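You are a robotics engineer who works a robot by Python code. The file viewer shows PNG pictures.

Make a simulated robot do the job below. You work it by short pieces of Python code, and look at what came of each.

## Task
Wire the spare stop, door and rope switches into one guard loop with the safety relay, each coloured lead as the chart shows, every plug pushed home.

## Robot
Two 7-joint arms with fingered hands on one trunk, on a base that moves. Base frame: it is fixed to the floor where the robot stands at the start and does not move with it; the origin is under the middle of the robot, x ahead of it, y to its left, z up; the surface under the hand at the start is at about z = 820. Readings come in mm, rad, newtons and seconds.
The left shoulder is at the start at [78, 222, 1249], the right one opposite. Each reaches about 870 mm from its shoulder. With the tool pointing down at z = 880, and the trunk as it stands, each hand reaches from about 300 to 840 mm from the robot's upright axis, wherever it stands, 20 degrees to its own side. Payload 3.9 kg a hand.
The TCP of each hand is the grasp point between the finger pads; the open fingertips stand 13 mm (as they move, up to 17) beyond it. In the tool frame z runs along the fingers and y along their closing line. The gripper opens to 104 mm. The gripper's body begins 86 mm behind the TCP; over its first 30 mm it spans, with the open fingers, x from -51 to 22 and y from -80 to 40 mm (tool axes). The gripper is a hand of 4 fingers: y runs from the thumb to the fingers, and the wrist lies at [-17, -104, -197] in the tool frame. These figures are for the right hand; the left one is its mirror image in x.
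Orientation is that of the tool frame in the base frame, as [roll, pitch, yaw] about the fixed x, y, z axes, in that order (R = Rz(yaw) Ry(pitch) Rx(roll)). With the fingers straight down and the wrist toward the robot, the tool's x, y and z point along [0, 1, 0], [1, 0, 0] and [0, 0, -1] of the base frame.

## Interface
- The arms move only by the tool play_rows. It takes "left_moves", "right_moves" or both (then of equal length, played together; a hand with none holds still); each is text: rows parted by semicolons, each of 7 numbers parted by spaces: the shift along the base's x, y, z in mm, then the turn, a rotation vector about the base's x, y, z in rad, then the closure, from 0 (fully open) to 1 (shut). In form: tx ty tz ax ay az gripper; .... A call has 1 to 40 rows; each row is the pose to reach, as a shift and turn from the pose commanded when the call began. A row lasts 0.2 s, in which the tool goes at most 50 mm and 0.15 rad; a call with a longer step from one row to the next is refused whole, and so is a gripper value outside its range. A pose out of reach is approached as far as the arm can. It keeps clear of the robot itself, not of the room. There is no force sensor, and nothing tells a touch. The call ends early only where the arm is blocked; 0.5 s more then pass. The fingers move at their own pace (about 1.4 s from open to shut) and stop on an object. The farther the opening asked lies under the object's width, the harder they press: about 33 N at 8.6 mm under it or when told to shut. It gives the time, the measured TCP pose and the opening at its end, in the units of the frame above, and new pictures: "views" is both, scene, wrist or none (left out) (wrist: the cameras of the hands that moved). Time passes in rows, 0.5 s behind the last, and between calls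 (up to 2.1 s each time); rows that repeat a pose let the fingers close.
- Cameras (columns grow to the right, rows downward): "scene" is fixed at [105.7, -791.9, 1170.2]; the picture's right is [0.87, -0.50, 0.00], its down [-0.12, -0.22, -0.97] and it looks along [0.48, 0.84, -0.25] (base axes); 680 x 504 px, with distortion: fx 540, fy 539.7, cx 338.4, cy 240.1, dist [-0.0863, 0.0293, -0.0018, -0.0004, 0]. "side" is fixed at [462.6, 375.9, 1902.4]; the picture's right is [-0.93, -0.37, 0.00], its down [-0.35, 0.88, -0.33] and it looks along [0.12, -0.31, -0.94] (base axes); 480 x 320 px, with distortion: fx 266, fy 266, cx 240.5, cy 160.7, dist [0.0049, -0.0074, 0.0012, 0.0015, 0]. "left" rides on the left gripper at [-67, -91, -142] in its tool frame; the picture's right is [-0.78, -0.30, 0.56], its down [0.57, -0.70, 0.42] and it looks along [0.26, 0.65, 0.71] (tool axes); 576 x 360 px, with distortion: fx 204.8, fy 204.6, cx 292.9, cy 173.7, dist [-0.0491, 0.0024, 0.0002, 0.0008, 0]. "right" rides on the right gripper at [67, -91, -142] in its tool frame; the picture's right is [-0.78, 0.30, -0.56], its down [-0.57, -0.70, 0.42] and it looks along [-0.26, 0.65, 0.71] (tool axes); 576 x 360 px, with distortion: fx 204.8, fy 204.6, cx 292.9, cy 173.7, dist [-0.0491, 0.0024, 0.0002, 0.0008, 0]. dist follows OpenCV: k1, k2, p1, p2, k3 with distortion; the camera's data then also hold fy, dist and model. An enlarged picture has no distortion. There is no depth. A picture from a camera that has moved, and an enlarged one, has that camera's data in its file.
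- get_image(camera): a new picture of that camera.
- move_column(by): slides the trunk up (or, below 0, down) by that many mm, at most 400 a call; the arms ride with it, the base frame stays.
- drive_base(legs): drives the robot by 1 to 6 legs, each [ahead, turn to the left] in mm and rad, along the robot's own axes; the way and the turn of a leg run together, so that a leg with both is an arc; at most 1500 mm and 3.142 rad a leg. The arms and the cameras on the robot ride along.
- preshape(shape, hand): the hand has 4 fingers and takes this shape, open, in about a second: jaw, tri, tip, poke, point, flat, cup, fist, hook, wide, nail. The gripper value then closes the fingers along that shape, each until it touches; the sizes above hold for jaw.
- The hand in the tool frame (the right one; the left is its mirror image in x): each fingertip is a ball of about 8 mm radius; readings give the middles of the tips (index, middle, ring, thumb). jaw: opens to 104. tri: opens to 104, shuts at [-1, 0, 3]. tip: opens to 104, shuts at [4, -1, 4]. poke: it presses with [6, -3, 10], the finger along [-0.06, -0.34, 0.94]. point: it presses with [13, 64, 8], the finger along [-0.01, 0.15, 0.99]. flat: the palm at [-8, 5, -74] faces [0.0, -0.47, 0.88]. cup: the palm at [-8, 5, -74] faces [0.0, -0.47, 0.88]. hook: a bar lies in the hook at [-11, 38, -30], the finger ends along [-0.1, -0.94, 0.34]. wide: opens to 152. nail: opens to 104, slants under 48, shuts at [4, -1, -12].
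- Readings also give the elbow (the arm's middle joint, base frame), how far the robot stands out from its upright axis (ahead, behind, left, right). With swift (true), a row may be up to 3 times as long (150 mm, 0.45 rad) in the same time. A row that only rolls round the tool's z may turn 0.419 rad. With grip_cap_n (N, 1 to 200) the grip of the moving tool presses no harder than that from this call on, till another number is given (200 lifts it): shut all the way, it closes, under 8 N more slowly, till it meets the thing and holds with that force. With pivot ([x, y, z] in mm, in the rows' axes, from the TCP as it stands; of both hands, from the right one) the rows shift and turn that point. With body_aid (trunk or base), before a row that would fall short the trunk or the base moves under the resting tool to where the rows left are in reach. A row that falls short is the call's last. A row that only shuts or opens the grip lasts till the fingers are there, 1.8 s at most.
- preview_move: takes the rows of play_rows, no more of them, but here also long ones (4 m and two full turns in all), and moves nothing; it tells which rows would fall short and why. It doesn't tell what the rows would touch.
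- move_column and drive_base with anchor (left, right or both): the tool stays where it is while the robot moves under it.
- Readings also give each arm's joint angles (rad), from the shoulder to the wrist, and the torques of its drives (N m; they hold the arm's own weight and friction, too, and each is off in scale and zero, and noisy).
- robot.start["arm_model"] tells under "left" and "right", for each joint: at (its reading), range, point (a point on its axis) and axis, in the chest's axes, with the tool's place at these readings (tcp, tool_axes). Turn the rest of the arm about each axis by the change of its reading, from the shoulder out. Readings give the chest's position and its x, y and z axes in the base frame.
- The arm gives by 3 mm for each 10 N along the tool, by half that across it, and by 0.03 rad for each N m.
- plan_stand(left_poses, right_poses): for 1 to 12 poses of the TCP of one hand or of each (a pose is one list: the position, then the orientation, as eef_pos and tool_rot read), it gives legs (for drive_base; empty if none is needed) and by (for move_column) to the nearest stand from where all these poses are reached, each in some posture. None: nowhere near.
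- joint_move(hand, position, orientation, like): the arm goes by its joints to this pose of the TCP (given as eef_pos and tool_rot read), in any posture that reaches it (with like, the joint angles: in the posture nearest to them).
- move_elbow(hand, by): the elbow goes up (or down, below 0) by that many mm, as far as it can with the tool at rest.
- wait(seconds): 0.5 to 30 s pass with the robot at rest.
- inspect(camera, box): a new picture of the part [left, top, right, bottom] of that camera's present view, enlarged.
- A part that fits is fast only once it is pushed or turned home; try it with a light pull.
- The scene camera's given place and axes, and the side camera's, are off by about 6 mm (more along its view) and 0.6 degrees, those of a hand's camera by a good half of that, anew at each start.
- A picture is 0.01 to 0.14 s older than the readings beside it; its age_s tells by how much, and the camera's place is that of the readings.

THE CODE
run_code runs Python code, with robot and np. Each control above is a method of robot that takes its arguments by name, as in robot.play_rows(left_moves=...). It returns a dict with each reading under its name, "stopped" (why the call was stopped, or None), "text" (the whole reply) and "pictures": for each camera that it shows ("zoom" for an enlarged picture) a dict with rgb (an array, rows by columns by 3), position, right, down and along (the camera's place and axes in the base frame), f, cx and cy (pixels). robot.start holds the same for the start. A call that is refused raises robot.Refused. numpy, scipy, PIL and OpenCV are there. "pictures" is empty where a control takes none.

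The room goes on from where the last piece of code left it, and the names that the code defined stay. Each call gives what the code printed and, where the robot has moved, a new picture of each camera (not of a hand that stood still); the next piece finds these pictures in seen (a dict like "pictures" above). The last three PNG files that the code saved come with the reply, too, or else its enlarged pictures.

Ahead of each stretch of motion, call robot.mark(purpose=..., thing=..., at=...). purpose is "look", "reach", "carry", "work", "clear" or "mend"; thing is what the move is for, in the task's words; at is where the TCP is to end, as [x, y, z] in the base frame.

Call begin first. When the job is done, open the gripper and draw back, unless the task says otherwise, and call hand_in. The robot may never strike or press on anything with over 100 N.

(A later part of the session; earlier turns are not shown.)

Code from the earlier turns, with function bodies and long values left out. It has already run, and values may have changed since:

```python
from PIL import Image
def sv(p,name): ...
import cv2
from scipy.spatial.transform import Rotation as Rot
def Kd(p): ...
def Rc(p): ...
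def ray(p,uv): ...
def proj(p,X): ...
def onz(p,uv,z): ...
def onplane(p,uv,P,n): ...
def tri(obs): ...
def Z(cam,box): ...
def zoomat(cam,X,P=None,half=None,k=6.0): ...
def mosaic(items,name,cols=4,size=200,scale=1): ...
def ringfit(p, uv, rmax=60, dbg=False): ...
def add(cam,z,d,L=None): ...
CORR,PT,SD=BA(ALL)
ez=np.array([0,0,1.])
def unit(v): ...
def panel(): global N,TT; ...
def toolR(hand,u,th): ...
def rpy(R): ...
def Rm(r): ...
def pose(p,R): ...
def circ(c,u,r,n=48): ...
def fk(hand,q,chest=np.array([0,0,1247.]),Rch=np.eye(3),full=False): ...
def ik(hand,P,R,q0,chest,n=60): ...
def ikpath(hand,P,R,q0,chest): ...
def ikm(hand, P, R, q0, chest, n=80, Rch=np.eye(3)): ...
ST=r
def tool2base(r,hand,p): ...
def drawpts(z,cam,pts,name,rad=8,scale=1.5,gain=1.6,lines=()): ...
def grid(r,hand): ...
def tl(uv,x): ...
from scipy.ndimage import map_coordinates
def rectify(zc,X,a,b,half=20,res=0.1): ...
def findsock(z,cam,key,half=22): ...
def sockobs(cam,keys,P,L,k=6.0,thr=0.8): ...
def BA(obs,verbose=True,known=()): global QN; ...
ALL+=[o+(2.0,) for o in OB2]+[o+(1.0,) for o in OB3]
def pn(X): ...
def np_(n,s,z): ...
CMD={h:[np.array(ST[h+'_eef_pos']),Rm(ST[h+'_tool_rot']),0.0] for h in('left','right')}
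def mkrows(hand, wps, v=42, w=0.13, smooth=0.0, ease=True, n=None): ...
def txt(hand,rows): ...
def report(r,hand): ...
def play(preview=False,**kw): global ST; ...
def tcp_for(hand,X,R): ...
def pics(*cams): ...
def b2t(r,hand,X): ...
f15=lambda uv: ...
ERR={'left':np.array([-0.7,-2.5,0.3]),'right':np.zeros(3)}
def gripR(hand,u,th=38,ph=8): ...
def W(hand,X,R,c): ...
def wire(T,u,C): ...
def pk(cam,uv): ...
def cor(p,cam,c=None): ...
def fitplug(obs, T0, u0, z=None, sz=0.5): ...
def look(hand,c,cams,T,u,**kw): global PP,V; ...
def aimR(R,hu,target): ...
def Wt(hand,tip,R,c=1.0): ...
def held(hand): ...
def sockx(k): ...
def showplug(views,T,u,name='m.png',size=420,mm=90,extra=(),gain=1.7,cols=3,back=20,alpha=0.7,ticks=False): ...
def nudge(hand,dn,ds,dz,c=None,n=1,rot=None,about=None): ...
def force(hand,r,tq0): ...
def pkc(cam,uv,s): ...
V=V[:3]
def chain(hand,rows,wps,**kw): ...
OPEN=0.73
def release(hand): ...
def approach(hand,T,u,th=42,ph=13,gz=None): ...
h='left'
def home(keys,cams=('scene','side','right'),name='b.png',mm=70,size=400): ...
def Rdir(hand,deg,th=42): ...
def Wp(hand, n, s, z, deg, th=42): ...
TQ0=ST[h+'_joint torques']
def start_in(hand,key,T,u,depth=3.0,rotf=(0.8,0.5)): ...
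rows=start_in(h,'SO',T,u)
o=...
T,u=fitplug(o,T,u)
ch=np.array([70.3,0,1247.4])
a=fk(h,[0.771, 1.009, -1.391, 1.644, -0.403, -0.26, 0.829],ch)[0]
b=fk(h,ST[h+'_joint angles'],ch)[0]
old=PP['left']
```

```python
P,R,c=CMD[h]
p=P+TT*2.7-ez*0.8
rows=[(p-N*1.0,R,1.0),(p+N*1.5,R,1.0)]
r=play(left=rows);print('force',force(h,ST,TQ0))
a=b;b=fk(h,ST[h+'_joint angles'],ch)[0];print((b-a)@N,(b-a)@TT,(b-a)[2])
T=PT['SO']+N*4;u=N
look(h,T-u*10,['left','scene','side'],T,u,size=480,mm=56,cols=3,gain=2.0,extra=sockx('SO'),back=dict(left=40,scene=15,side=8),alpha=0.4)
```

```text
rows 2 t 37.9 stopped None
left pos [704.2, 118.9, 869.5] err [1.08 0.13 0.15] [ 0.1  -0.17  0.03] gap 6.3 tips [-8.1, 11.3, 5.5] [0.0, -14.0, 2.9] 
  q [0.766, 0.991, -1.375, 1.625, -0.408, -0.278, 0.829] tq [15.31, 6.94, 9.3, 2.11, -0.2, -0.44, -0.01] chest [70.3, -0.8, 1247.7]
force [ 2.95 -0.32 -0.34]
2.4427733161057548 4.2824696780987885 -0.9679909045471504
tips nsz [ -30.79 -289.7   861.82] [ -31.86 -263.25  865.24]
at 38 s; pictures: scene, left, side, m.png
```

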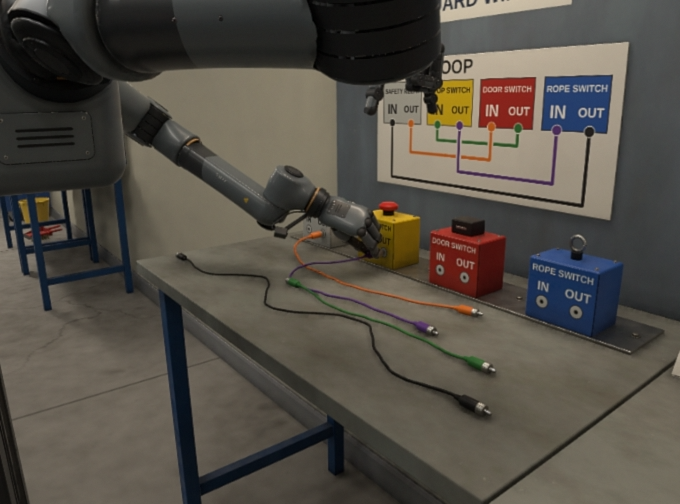

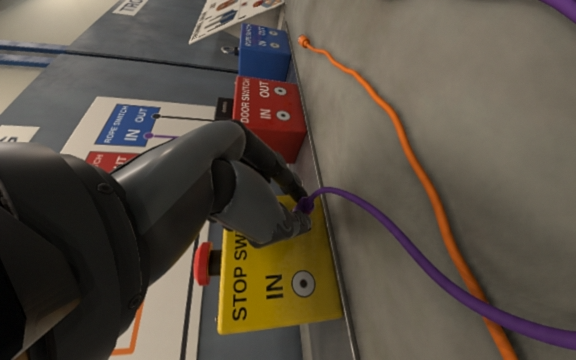

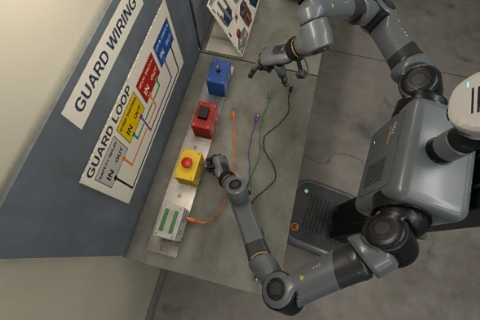

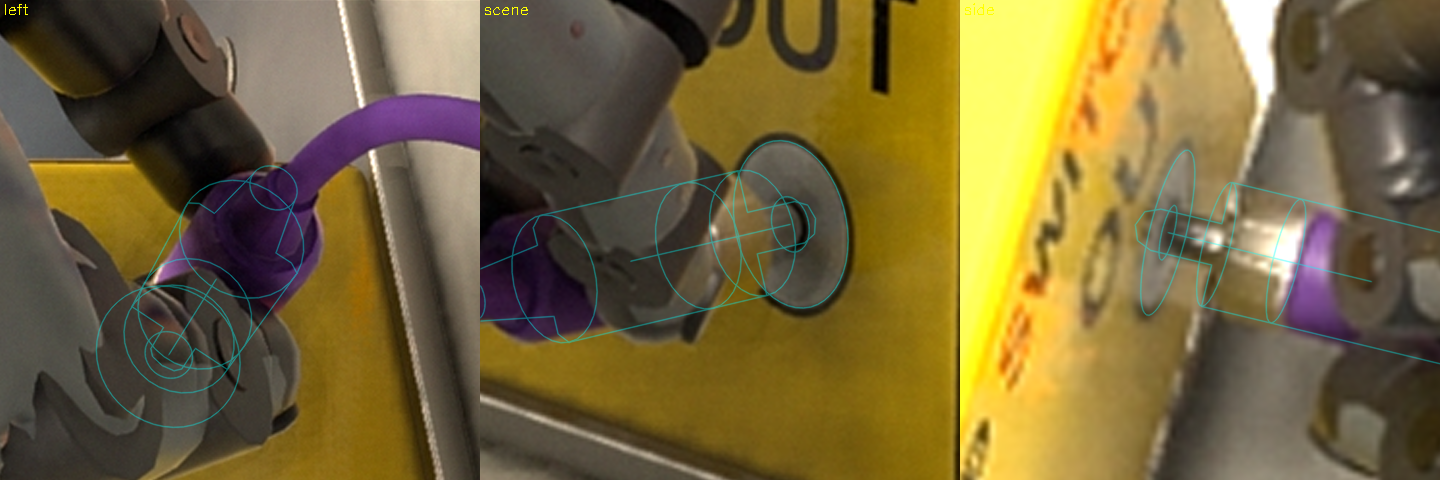

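```python
it=sockobs('left',['SI','DI','DO'],PP,ALL,k=4);BA(ALL,False)
Vd=dict(V)
o=[pkc('side',(1303,268),35.5),pkc('side',(1205,238),47),pkc('scene',(783,229),50),pkc('left',(297,183),0.5),pkc('left',(266,223),12),pkc('scene',(530,280),12)]
T,u=fitplug(o,T,u);print(pn(T)-pn(PT['SO']),np.degrees(u@TT),np.degrees(u[2]))
showplug(V[:3],T,u,size=500,mm=40,cols=3,gain=2.0,extra=sockx('SO'),back=dict(left=40,scene=10,side=8),alpha=0.3)
```

```text
left SI 0.97 [1.45 1.64]
left DI 0.97 [1.53 1.42]
left DO 0.97 [1.75 1.35]
fit res mm [0.52, 0.26, 0.12, 0.21, 0.25, 0.58]
[ 2.27 -0.72 -0.15] -2.584334947412843 0.4002506132109492
at 38 s; pictures: m.png
```

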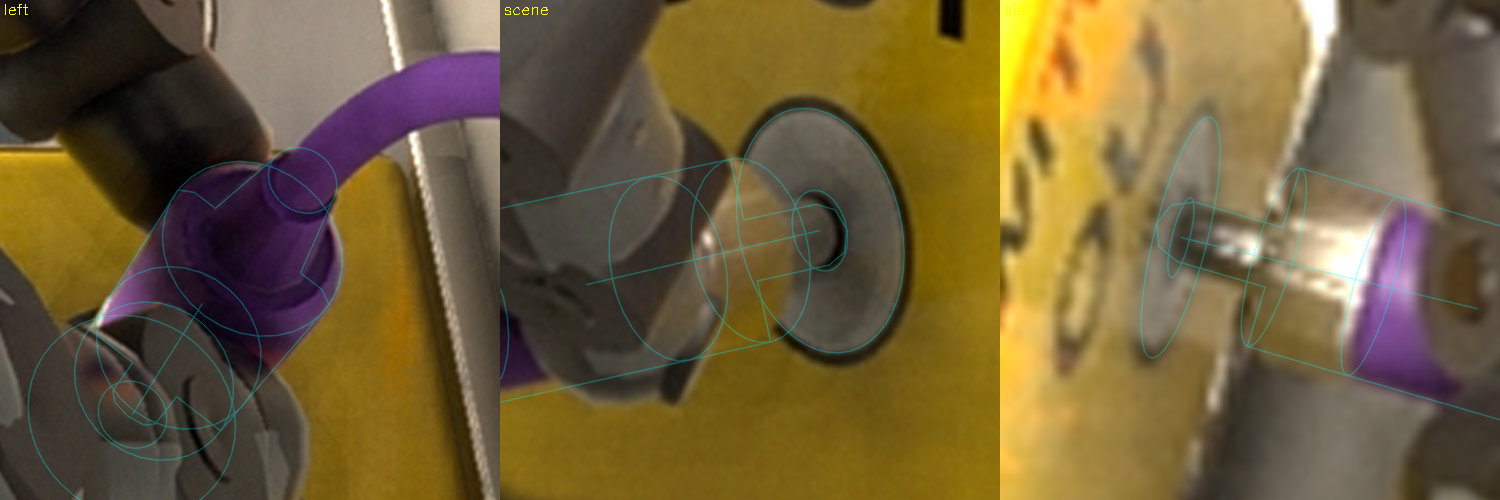

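```python
def push(hand,dist,ds=0,dz=0,cap=12):
    P,R,c=CMD[hand];n=int(np.ceil(dist/4.0))
    rows=[(P+N*dist*i/n+(TT*ds+ez*dz)*min(1,i/2),R,1.0) for i in range(1,n+1)]
    r=play(**{hand:rows},grip_cap_n=cap);print('force',force(hand,ST,TQ0))
push(h,16,-0.6,0)
T=PT['SO']+N*10;u=N
look(h,T-u*25,['left','scene','side'],T,u,size=480,mm=60,cols=3,gain=2.0,back=dict(left=40,scene=28,side=20),alpha=0.35)
```

```text
rows 4 t 39.1 stopped None
left pos [714.5, 118.4, 869.7] err [-4.55 -1.95  0.35] [0.14 0.3  0.09] gap 9.5 tips [-6.7, 11.2, 4.1] [-0.6, -13.3, 1.9] 
  q [0.787, 0.969, -1.381, 1.58, -0.386, -0.25, 0.822] tq [19.05, 8.74, 12.18, -1.06, -0.17, -1.73, -0.3] chest [68.9, -1.7, 1247.2]
force [14.03 -1.81 -1.27]
tips nsz [ -20.59 -291.27  863.93] [ -22.65 -266.09  865.92]
at 39 s; pictures: scene, left, side, m.png
```

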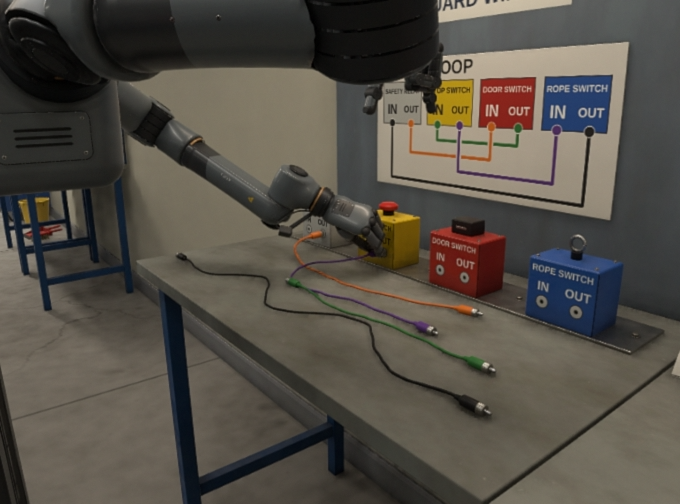

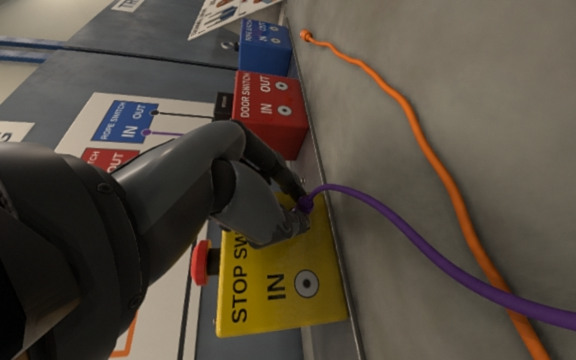

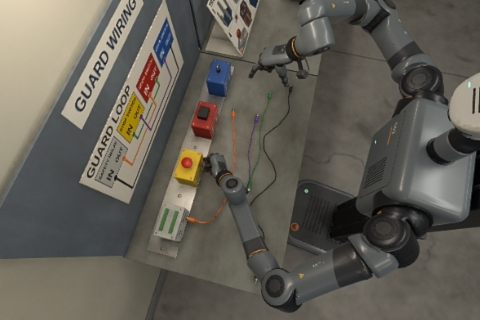

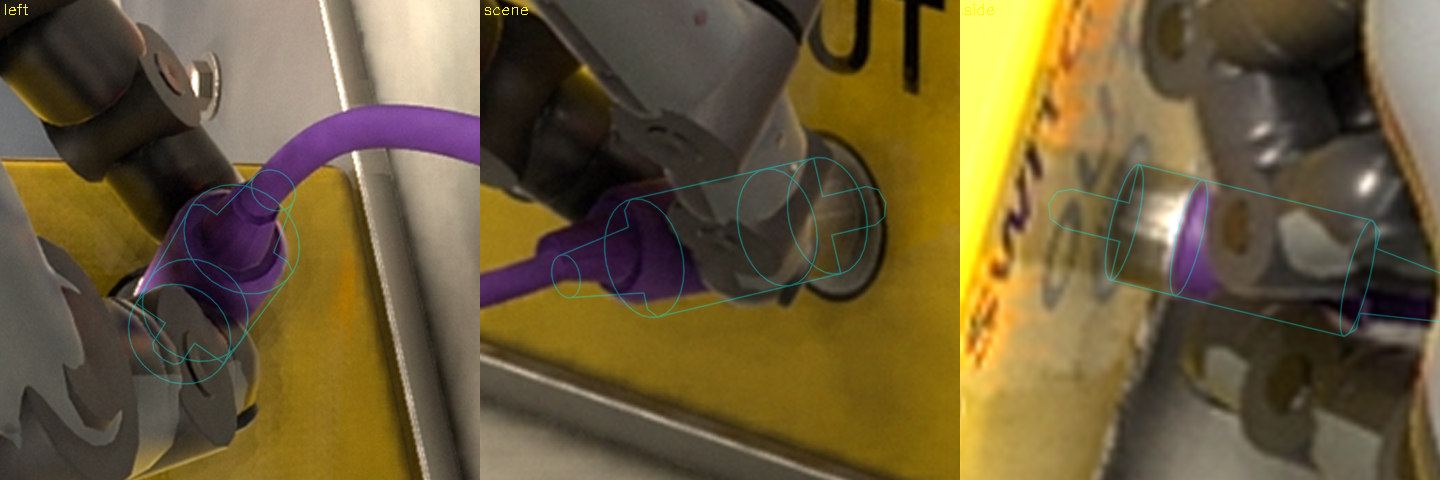

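```python
def pull(hand,dist=10.5,dz=0):
    r=play(**{hand:nudge(hand,-dist,0,dz,n=2)},grip_cap_n=9);print('force',force(hand,ST,TQ0))
robot.mark(purpose='work',thing='purple lead, left plug: light pull test',at=list(CMD[h][0]-N*10.5))
pull(h)
look(h,T-u*25,['left','scene','side'],T,u,size=480,mm=60,cols=3,gain=2.0,back=dict(left=40,scene=28,side=20),alpha=0.35)
def topview(cam,name,n0=-420,n1=60,s0=-850,s1=140,res=0.9,z=826,k=2.0):
    # bench seen from above in panel axes (up = toward boxes, right = robot's right)
    p=cor(pics(cam)[cam],cam);H,W_=p['rgb'].shape[:2]
    ns=np.arange(n1,n0,-res);ss=np.arange(s1,s0,-res);S,Nn=np.meshgrid(ss,ns)
    X=PT['RI']+Nn.reshape(-1,1)*N+S.reshape(-1,1)*TT;X[:,2]=z
    uv=proj(p,X);out=np.zeros((len(X),3),np.uint8)
    lo=np.clip(uv.min(0),0,[W_,H]);hi=np.clip(uv.max(0),0,[W_,H]);w,hh=W_/k/1.15,H/k/1.15
    for x in np.arange(lo[0],hi[0],w):
        for y in np.arange(lo[1],hi[1],hh):
            m=(uv[:,0]>=x)&(uv[:,0]<x+w)&(uv[:,1]>=y)&(uv[:,1]<y+hh)&(uv[:,0]<W_)&(uv[:,1]<H)
            if not m.any():continue
            zz=cor(Z(cam,[max(0,x-5),max(0,y-5),min(W_,x+w+5),min(H,y+hh+5)]),cam);q=proj(zz,X[m])
            im=np.asarray(zz['rgb']).astype(np.float32)
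            out[m]=np.clip(1.4*np.stack([map_coordinates(im[...,c],[q[:,1],q[:,0]],order=1,mode='nearest') for c in range(3)],1),0,255)
    out=out.reshape(len(ns),len(ss),3).copy()
    for s in range(int(np.ceil(s0/100))*100,int(s1),100): cv2.putText(out,str(s),(int((s1-s)/res)-10,len(ns)-4),0,0.4,(255,255,0),1);cv2.line(out,(int((s1-s)/res),len(ns)-22),(int((s1-s)/res),len(ns)-15),(255,255,0))
    for n in range(int(np.ceil(n0/100))*100,int(n1),100): cv2.putText(out,str(n),(8,int((n1-n)/res)+4),0,0.4,(255,255,0),1);cv2.line(out,(0,int((n1-n)/res)),(6,int((n1-n)/res)),(255,255,0))
    if name: Image.fromarray(out).save(name)
    global TOP;TOP=lambda uv:np_(n1-uv[1]*res,s1-uv[0]*res,z)
    return out
a=topview('side',None,k=3);b=topview('scene',None,k=2.5);Image.fromarray(np.vstack([a,b])).save('a.png')
```

```text
rows 2 t 40.0 stopped None
left pos [711.6, 119.2, 868.5] err [ 2.95  0.28 -0.85] [ 0.16 -0.2   0.3 ] gap 6.6 tips [-8.3, 11.9, 5.1] [1.0, -12.1, 3.0] 
  q [0.771, 0.979, -1.37, 1.599, -0.4, -0.265, 0.82] tq [13.73, 5.54, 8.57, 2.59, -0.29, 0.1, 0.06] chest [71.4, 0.0, 1247.1]
force [ 1.82 -1.9  -2.3 ]
tips nsz [ -23.56 -291.14  861.05] [ -23.31 -265.64  865.14]
at 40 s; pictures: scene, side, m.png, a.png
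```

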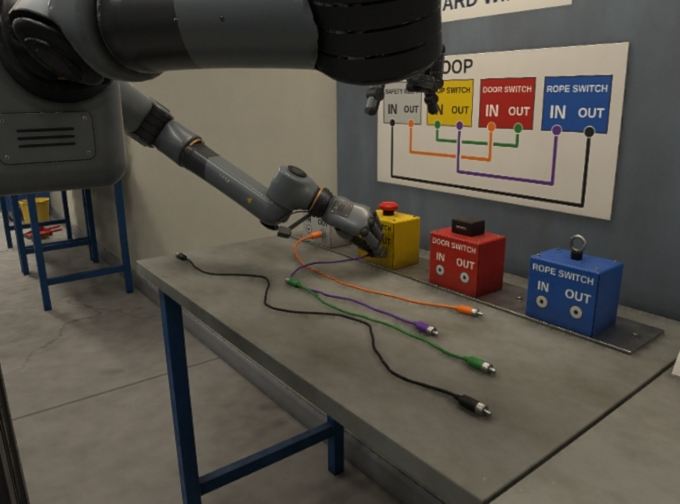

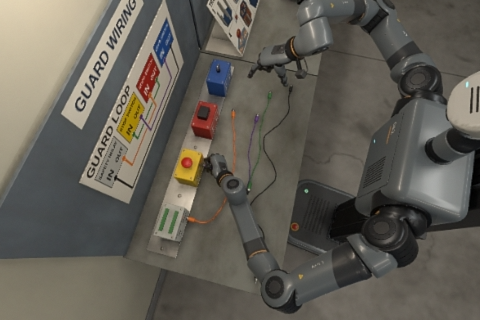

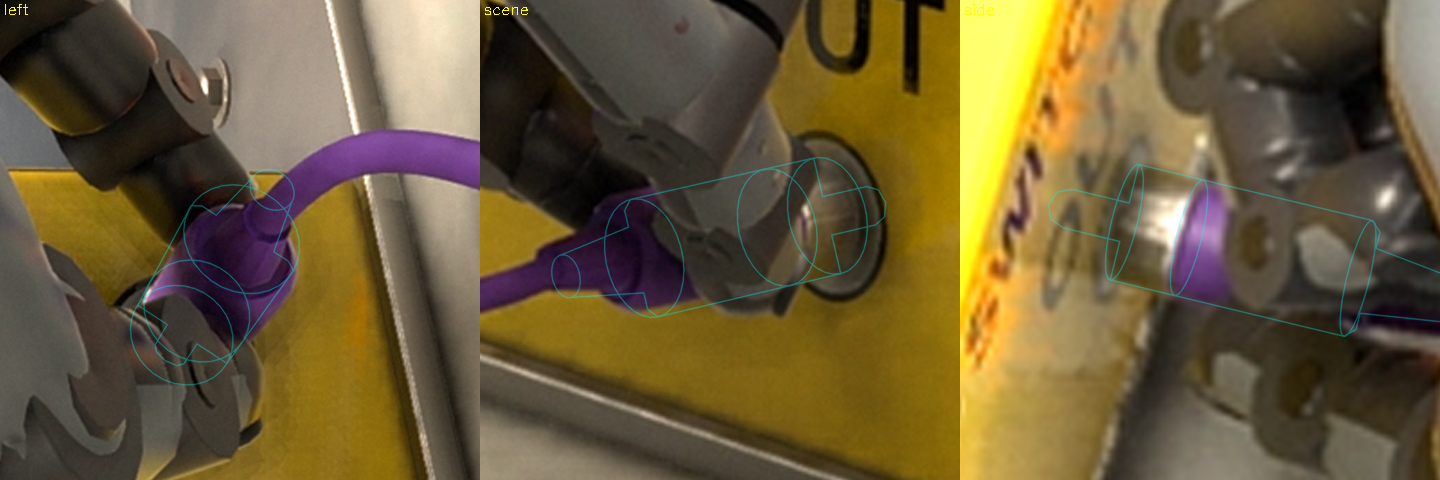

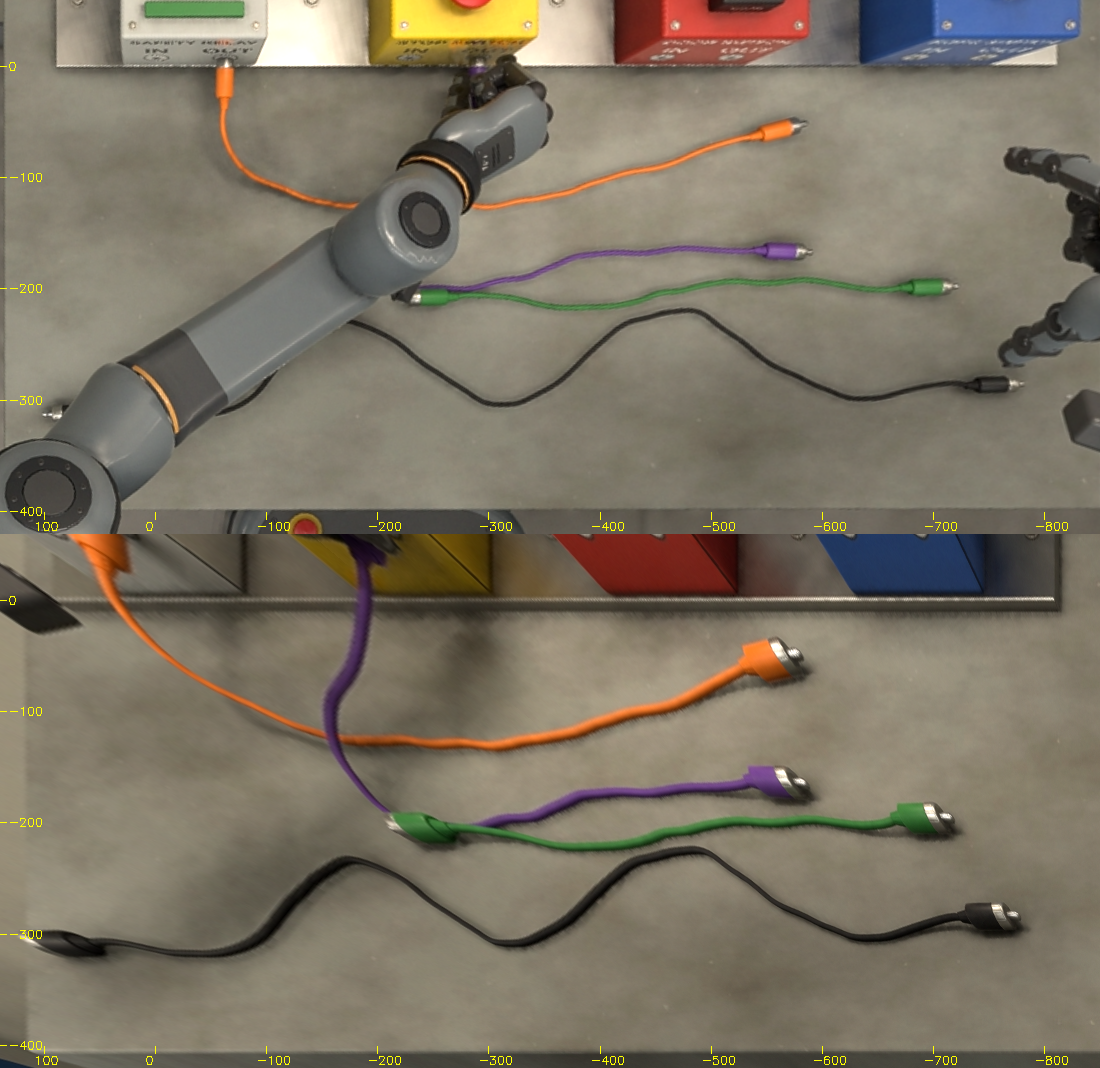

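```python
h='left';P,R,c=CMD[h]
def camat(hand,P,R):
    p=dict(PP[hand]);Rt=Rm(ST[hand+'_tool_rot']);Pt=np.array(ST[hand+'_eef_pos']);D=R@Rt.T
    p['position']=P+D@(p['position']-Pt)
    for k in('right','down','along'):p[k]=D@p[k]
    return p
for d,yaw in (((-75,80,35),0),((-75,80,35),-0.15),((-90,60,30),0)):
    p=camat('left',P+N*d[0]+TT*d[1]+ez*d[2],Rot.from_euler('z',yaw).as_matrix()@R);print(d,pn(p['position']),proj(p,np.array([PT[k] for k in('DI','DO','PI','PO')])).round().tolist())
T=np_(-53,-585,828.6);u=unit(-TT+N*0.2)
PA=pics('scene','side','right','left');V=[(k,zoomat(k,T-u*25,{k:cor(PA[k],k)})) for k in('scene','side','right')]
showplug(V,T,u,size=480,mm=80,back=27,alpha=0.35)
```

```text
(-75, 80, 35) [-263.04 -128.3   951.33] [[290.0, 118.0], [287.0, 100.0], [281.0, 61.0], [280.0, 50.0]]
(-75, 80, 35) [-250.87 -104.95  951.33] [[287.0, 137.0], [284.0, 121.0], [277.0, 89.0], [276.0, 80.0]]
(-90, 60, 30) [-278.04 -148.3   946.33] [[286.0, 131.0], [284.0, 111.0], [279.0, 71.0], [278.0, 59.0]]
at 40 s; pictures: m.png
```

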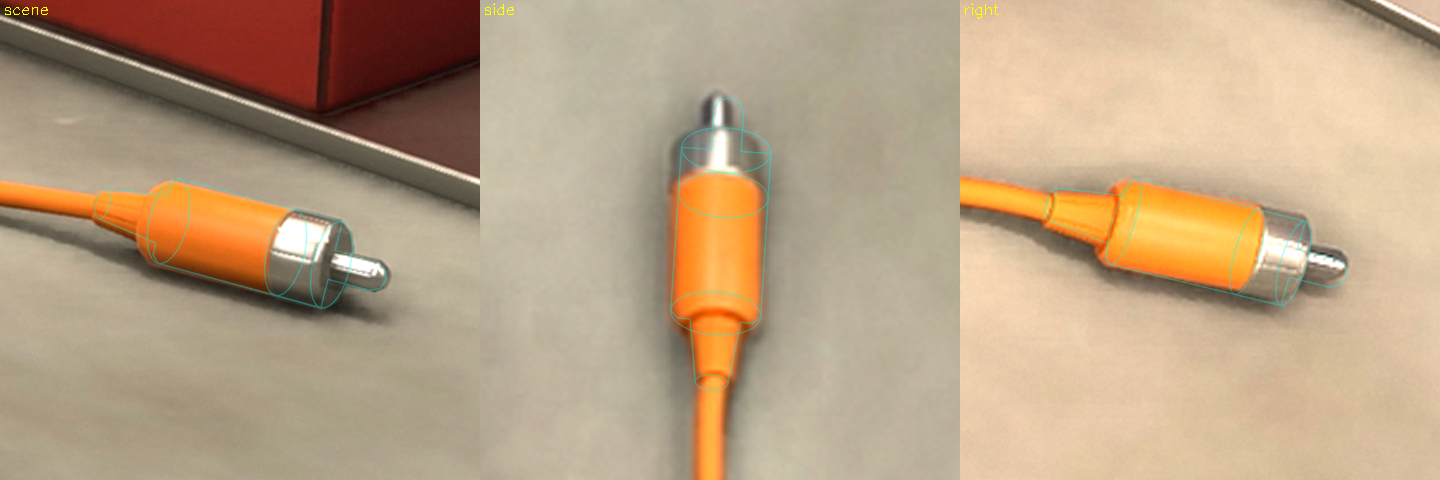

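```python
Vd=dict(V)
o=[pkc('scene',(376,276),51.5),pkc('scene',(102,211),0.5),pkc('side',(716,107),51.5),pkc('side',(711,381),0.5),pkc('right',(1333,265),51.5),pkc('right',(1049,205),0.5)]
T,u=fitplug(o,T,u,z=828.6);print(pn(T),np.degrees(u@N),u);ToR,uoR=T,u
h='left';P,R,c=CMD[h];park=P-N*75+TT*80+ez*38
robot.mark(purpose='clear',thing='purple lead, left plug',at=list(park))
rows=release(h)+[(P-N*10+ez*11,R,OPEN),(P-N*30+ez*30,R,OPEN)]
rows=chain(h,rows,[(park,R,OPEN)],v=38)
r=play(left=rows)
h='right';ERR['right']=np.zeros(3)
w=approach(h,ToR,uoR);hov=w[0]+ez*130-N*40
ch=np.array([70.3,0,1247.4])
q1,e,mg,pts=ikm(h,hov,w[1],np.array([0.7,0.6,-1.1,1.4,0,-1.4,0.9]),ch);print(q1,e,mg,pts[3])
q2,e1,e2,pts=ikpath(h,w[0],w[1],q1,ch);print(q2,e1,pts[3])
q0=np.array(ST['right_joint angles'])
for s in np.linspace(0,1,9): 
    p,R_,pts,_=fk(h,q0+(q1-q0)*s,ch,full=True);print(p.round(),pn(p).round(),pts[5].round())
home(['SO'],cams=('scene','side','right','left'))
```

```text
fit res mm [0.39, 0.49, 0.59, 0.35, 0.31, 0.13]
[ -51.15 -584.89  828.23] 13.273300101379427 [ 0.36 -0.93  0.01]
rows 8 t 43.1 stopped None
left pos [623.1, 190.2, 906.3] err [-0.36  2.23 -1.05] [ 0.15 -0.08  0.28] gap 29.4 tips [-8.2, 20.8, 4.6] [0.0, -22.9, 3.3] 
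  q [0.527, 1.347, -1.208, 1.96, -0.572, -0.241, 0.942] tq [11.27, 8.42, 8.01, 3.38, -0.05, -0.17, 0.0] chest [70.9, 0.4, 1246.7]
[ 0.5   0.5  -0.85  1.8  -0.32 -1.54  0.54] 2.3437142008433856e-13 0.4635794928625976 [ 305.23 -328.81 1028.38]
[ 0.53  0.39 -0.97  1.33 -0.41 -1.24  0.79] 0.002320790401613592 [ 310.69 -296.61 1019.28]
[ 581. -158. 1165.] [-191. -534. 1165.] [ 476. -175. 1362.]
[ 573.  -38. 1174.] [-183. -415. 1174.] [ 486. -166. 1336.]
[ 565.   41. 1232.] [-180. -335. 1232.] [ 496. -157. 1310.]
[ 587.   59. 1304.] [-156. -320. 1304.] [ 506. -148. 1282.]
[ 643.   23. 1341.] [-105. -364. 1341.] [ 516. -138. 1252.]
[ 709.  -43. 1312.] [ -48. -438. 1312.] [ 524. -127. 1219.]
[ 750. -106. 1217.] [ -16. -506. 1217.] [ 530. -113. 1183.]
[ 740. -148. 1087.] [ -32. -547. 1087.] [ 531.  -95. 1145.]
[ 675. -164.  963.] [ -98. -553.  963.] [ 527.  -74. 1104.]
at 43 s; pictures: scene, left, side, b.png
```

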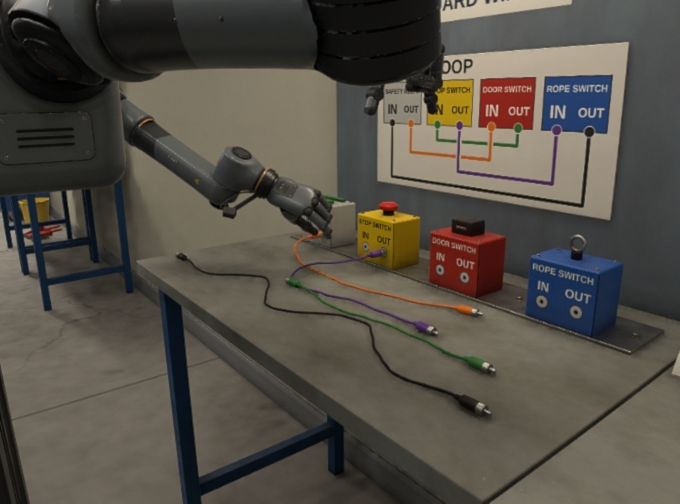

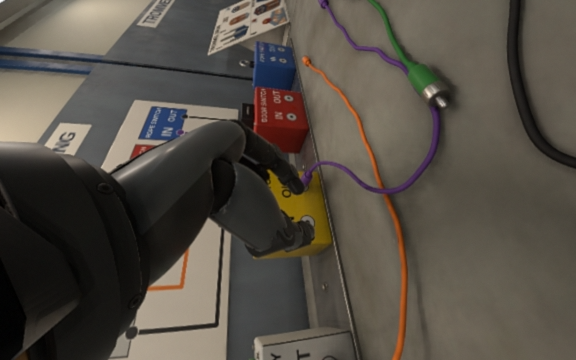

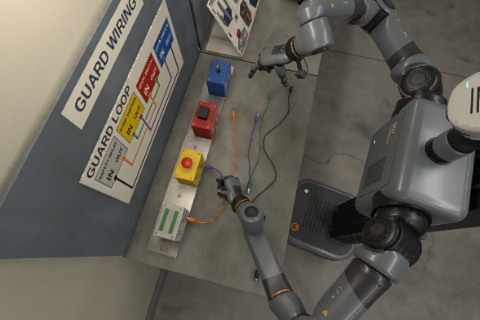

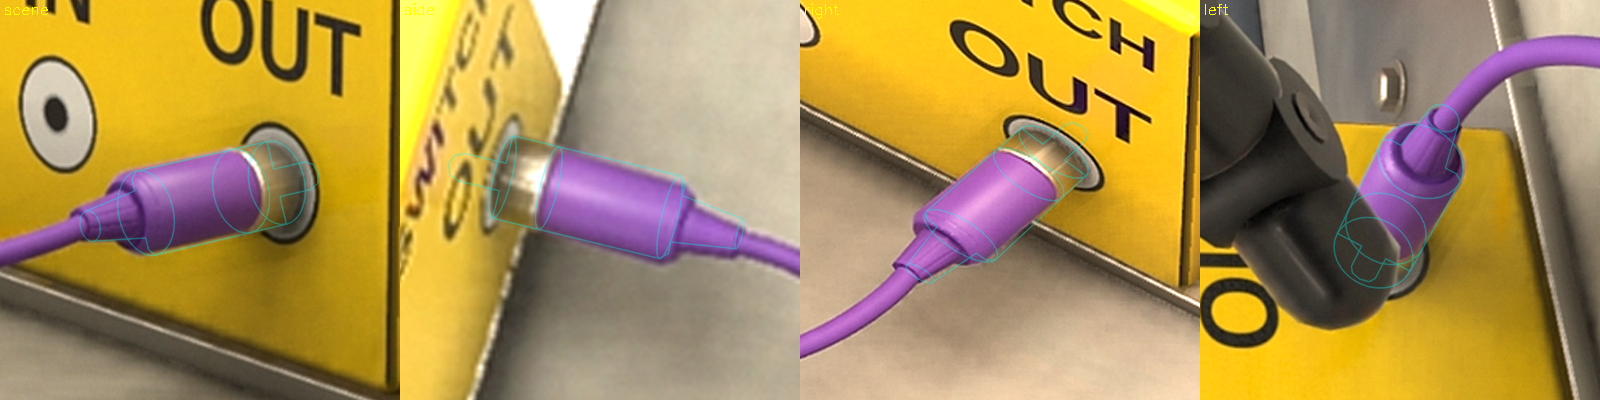

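```python
hov=w[0]+ez*170-N*60
q1,e,mg,pts=ikm(h,hov,w[1],np.array([0.7,0.7,-1.1,1.6,0,-1.5,0.9]),ch);print(q1)
q1b,e1,e2,pts=ik(h,hov,w[1],np.array([0.8,0.9,-1.1,1.8,0.2,-1.6,0.9]),ch);print(q1b,e1,pts[3])
robot.mark(purpose='reach',thing='orange lead, right plug',at=list(w[0]))
try:
    r=robot.joint_move(hand='right',position=[float(a) for a in hov],orientation=[float(a) for a in rpy(w[1])],like=[float(a) for a in q1b])
    ST=r;CMD['right']=[hov,w[1],0.0];print(r['stopped'],r['clock']);report(r,'right')
except robot.Refused as ex: print('refused',ex)
```

```text
[ 0.58  0.62 -0.9   1.96 -0.2  -1.67  0.58]
[ 0.84  0.85 -1.19  2.02  0.05 -1.68  0.88] 0.0037953073557287584 [ 357.81 -391.16 1133.15]
None 47.8
right pos [655.2, -167.8, 1002.6] err [ 0.03 -1.1  -0.41] [-0.21 -0.18  0.14] gap 98.2 tips [12.2, 58.1, 2.8] [0.5, -59.1, 0.6] 
  q [0.792, 0.824, -1.141, 2.016, 0.01, -1.688, 0.833] tq [15.31, 3.99, 5.68, 5.33, -1.4, -0.07, -0.15] chest [69.6, -0.1, 1247.6]
at 48 s; pictures: scene, right, side
```

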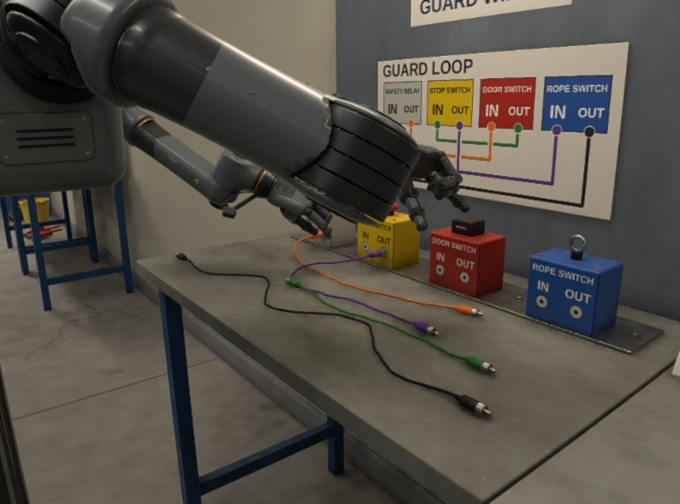

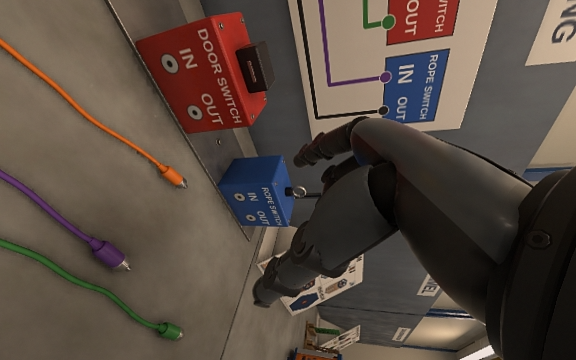

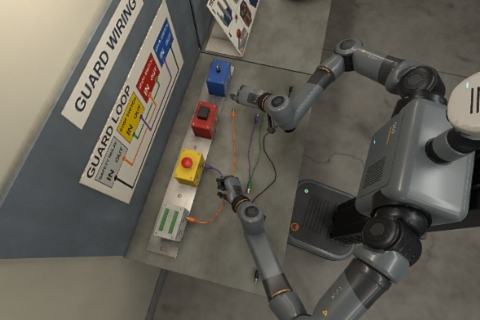

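```python
PA=pics('right','left')
it=sockobs('right',['DI','DO','PI','PO'],PA,ALL,k=5)+sockobs('left',['DI','DO','PI','PO'],PA,ALL,k=6)+sockobs('side',['DI','DO','PI','PO'],pics('side'),ALL,thr=0.7)
zq=Z('right',[330,0,450,125]);zq_=cor(zq,'right')
def dotfit(z,uv,rad=14):
    im=np.asarray(z['rgb']).astype(np.float32);x,y=int(uv[0]),int(uv[1]);ref=im[y-1:y+2,x-1:x+2].mean((0,1))
    m=(np.linalg.norm(im-ref,axis=2)<25).astype(np.uint8);m=cv2.morphologyEx(m,cv2.MORPH_OPEN,cv2.getStructuringElement(cv2.MORPH_ELLIPSE,(rad,rad)))
    n,lab,st,cen=cv2.connectedComponentsWithStats(m);return cen[lab[y,x]],st[lab[y,x],4]
for k in('cDO','cPI'):
    uv=proj(zq_,PT[k])[0];c,a=dotfit(zq,uv,15);print(k,c-uv,a)
    if np.abs(c-uv).max()<9 and a<2500: ALL.append(('right',k,zq,c,1.5))
BA(ALL)
o=[(cor(Vd[k],k),a[1],a[2]) for k,a in zip(['scene','scene','side','side','right','right'],o)]
T,u=fitplug(o,ToR,uoR,z=PT['pRT'][2]);print(pn(T),T,PT['pRT']);ToR,uoR=T,u
V=[('right',zoomat('right',T-u*25,{'right':cor(PA['right'],'right')}))];showplug(V,T,u,size=480,mm=80,back=27,alpha=0.35)
```

```text
right DI 0.94 [ 1.09 -0.27]
right DO 0.96 [ 1.2  -0.42]
right PI 0.96 [ 1.36 -0.73]
right PO 0.95 [ 1.11 -0.92]
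left DI 0.97 [ 1.39 -0.06]
left DO 0.97 [ 1.61 -0.12]
left PI 0.94 [2.24 0.01]
left PO 0.92 [ 2.69 -0.02]
side DI 0.81 [ 0.02 -1.29]
side DO 0.82 [-0.12 -1.6 ]
side PI 0.77 [-0.59 -2.41]
side PO 0.78 [-0.82 -2.62]
cDO [ 0.73 -0.42] 973
cPI [ 0.73 -0.2 ] 556
rms 0.38095708988897226
scene [-1.3  -3.55 -5.4 ] [ 0.05 -0.16  0.4 ] sd [1.89 1.73 1.85] [0.07 0.09 0.09]
side [-0.39 -0.16  1.47] [-0.34  0.01  0.1 ] sd [2.56 1.99 1.69] [0.1  0.13 0.1 ]
left [-2.01  4.71 -4.94] [ 0.14 -0.11  0.04] sd [0.74 0.6  0.56] [0.1  0.05 0.06]
right [-0.75  1.67  8.64] [-0.22 -0.2  -0.04] sd [0.86 1.03 0.92] [0.11 0.09 0.09]
RI [697.08 397.58 861.23] [0.54 0.53 0.76]
SO [735.12 120.4  861.25] [0.43 0.44 0.76]
PO [ 794.92 -315.15  861.24] [0.85 0.88 0.76]
fit res mm [0.19, 0.41, 0.39, 0.25, 0.35, 0.29]
[ -51.11 -584.62  828.43] [ 725.95 -188.56  828.43] [ 611.32 -199.69  828.76]
at 48 s; pictures: m.png
```

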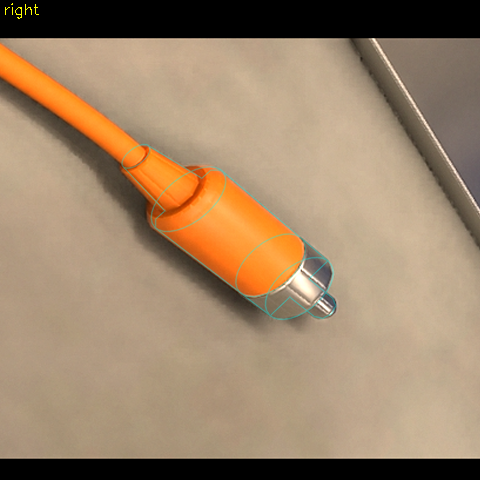

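```python
h='right';ERR['right']=np.array([0.0,-0.5,-0.3]);w=approach(h,ToR,uoR)
P,R,c=CMD[h]
rows=[(P+(w[0]+ez*40-N*6-P)*s,w[1],c_) for s,c_ in [(0.1,0.3),(0.28,0.55),(0.48,OPEN),(0.68,OPEN),(0.86,OPEN),(1,OPEN)]]+[(w[0]+ez*22-N*2,w[1],OPEN),(w[0]+ez*9,w[1],OPEN),(w[0]+ez*2.5,w[1],OPEN)]
play(preview=True,right=rows)
r=play(right=rows)
look(h,T-u*30,['right','scene','side','left'],T,u,size=480,mm=70,gain=2.0,cols=2,alpha=0.4,back=28)
```

```text
9 rows every row is in reach
right fingertips at the last pose, as now bent (base frame): [[771.0, -139.0, 834.0], [700.0, -138.0, 877.0], [696.0, -148.0, 894.0], [657.0, -170.0, 826.0]]
rows 9 t 50.1 stopped None
right pos [715.5, -158.6, 837.0] err [ 1.08 -0.9   1.19] [-0.04 -0.12 -0.05] gap 26.2 tips [10.0, 21.3, 4.3] [-0.3, -22.0, 2.7] 
  q [0.761, 0.576, -1.325, 1.414, -0.141, -1.326, 1.038] tq [16.35, 3.06, 4.8, 6.18, -1.22, -0.12, -0.13] chest [69.4, -0.2, 1247.8]
tips nsz [ -35.18 -547.43  830.53] [ -78.69 -556.87  831.84]
at 50 s; pictures: scene, right, side, m.png
```

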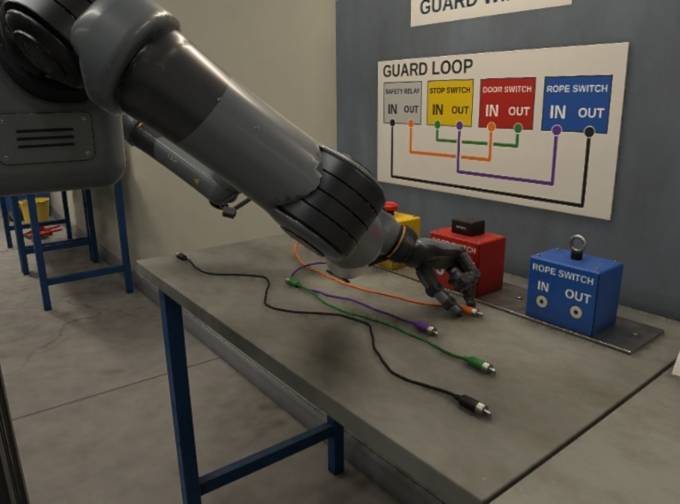

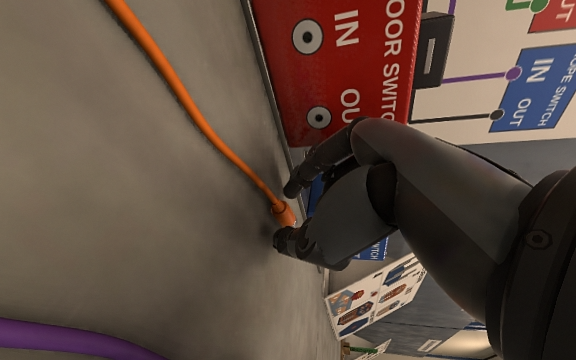

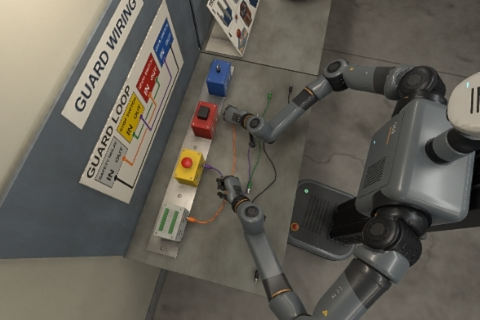

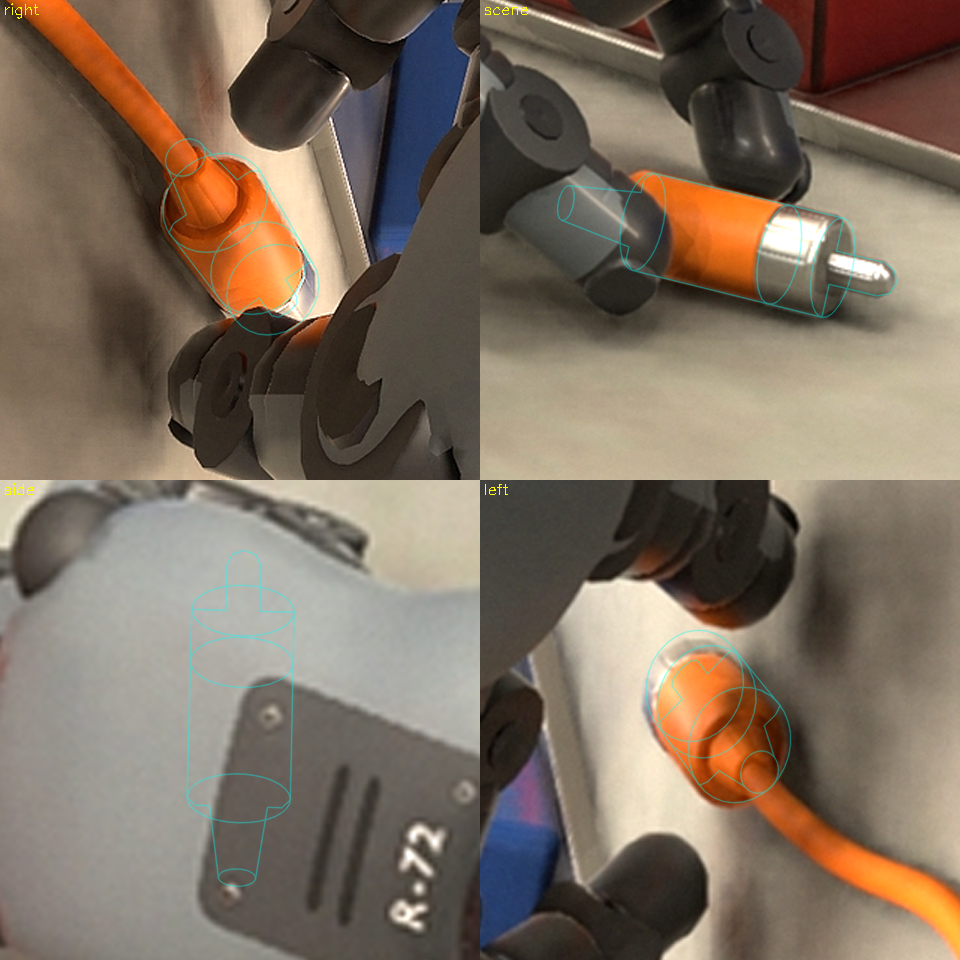

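```python
def grab(hand,dz,dn=0,ds=0):
    P,R,c=CMD[hand];p=P-ez*dz+N*dn+TT*ds;tq=ST[hand+'_joint torques']
    r=play(**{hand:[(p,R,OPEN),(p,R,1.0)]},grip_cap_n=8);print('force',force(hand,ST,tq))
grab(h,3.3)
print('nominal',b2t(ST,h,T),u@Rm(ST[h+'_tool_rot']))
look(h,T-u*30,['right','scene','left'],T,u,size=480,mm=70,gain=2.0,alpha=0.4,back=28)
```

```text
rows 2 t 51.4 stopped None
right pos [714.9, -157.7, 835.3] err [ 0.48 -0.    2.79] [ 0.05 -0.6   0.13] gap 3.2 tips [7.9, 14.7, 6.0] [-1.0, -12.7, 3.7] 
  q [0.759, 0.569, -1.326, 1.405, -0.15, -1.321, 1.044] tq [13.1, 3.86, 3.69, 4.96, -0.16, -0.15, -0.13] chest [69.7, 0.9, 1246.8]
force [-0.34 -1.69 -5.15]
nominal [-19.4    3.45  27.08] [-0.73  0.17  0.66]
tips nsz [ -41.96 -549.51  828.07] [ -69.82 -556.53  831.17]
at 51 s; pictures: scene, right, side, m.png
```

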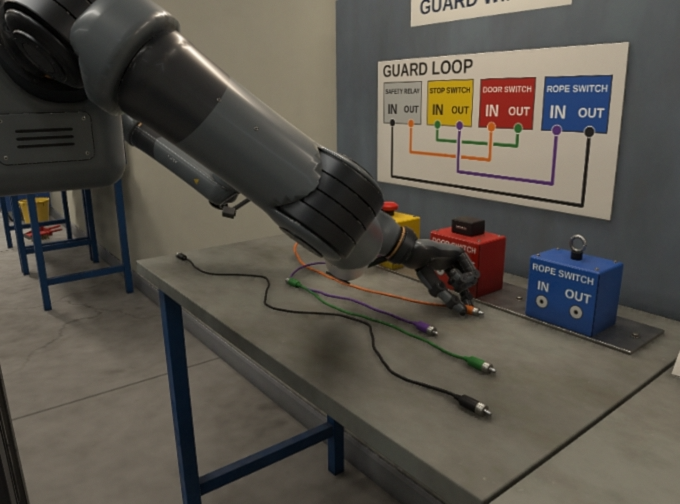

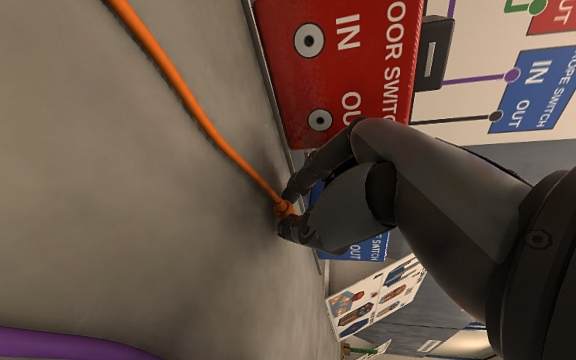

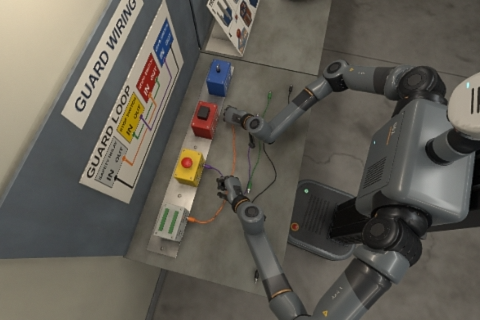

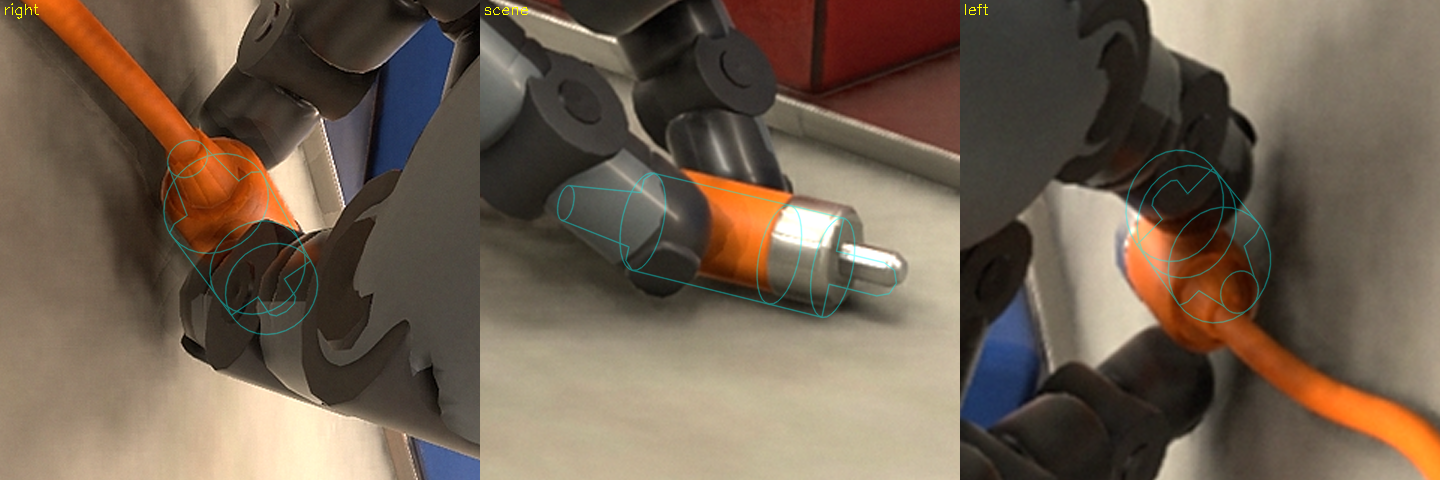

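```python
HT=np.array([-18.5,5.2,29.2]);HU=unit([-0.715,0.18,0.675]);ERR['right']=np.array([0.5,-0.4,0.0])
def carry(hand,key,via,stand=7,v=35,go=True):
    P,R,c=CMD[hand];lift=[(P+ez*8,R,1.0),(P+ez*21,R,1.0)];Rf=Rdir(hand,0)
    rows=chain(hand,lift,[Wp(hand,*a) for a in via]+[Wt(hand,PT[key]-N*(stand+20),Rf)],smooth=0.9,v=v,ease=False)
    rows+=[Wt(hand,PT[key]-N*(stand+a),Rf) for a in (9,2.5,0)]
    play(preview=True,**{hand:rows});return rows
rows=carry(h,'DI',[(-82,-500,872,-40)])
robot.mark(purpose='carry',thing='orange lead, right plug to door switch IN',at=list(rows[-1][0]))
r=play(right=rows);TQ0=ST[h+'_joint torques']
T=PT['DI']-N*7;u=N
bk=dict(right=40,scene=8,side=8,left=12)
look(h,T-u*10,['right','scene','side','left'],T,u,size=560,mm=60,cols=2,gain=1.8,extra=sockx('DI'),back=bk,alpha=0.4)
```

```text
16 rows every row is in reach
right fingertips at the last pose, as now bent (base frame): [[715.0, -27.0, 862.0], [694.0, -52.0, 910.0], [702.0, -59.0, 928.0], [719.0, -55.0, 866.0]]
rows 16 t 55.1 stopped None
right pos [716.1, -44.3, 869.8] err [ 0.16 -0.6  -0.02] [-0.04 -0.04 -0.14] gap 9.4 tips [7.9, 13.7, 4.0] [0.1, -12.5, 2.0] 
  q [0.873, 0.852, -1.421, 1.452, -0.342, -0.002, 0.684] tq [17.48, 5.8, 6.17, 3.68, 0.23, 0.13, -0.11] chest [70.6, -0.4, 1248.3]
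tips nsz [ -41.7  -425.22  863.72] [ -42.25 -452.5   866.37]
at 55 s; pictures: scene, right, side, m.png
```

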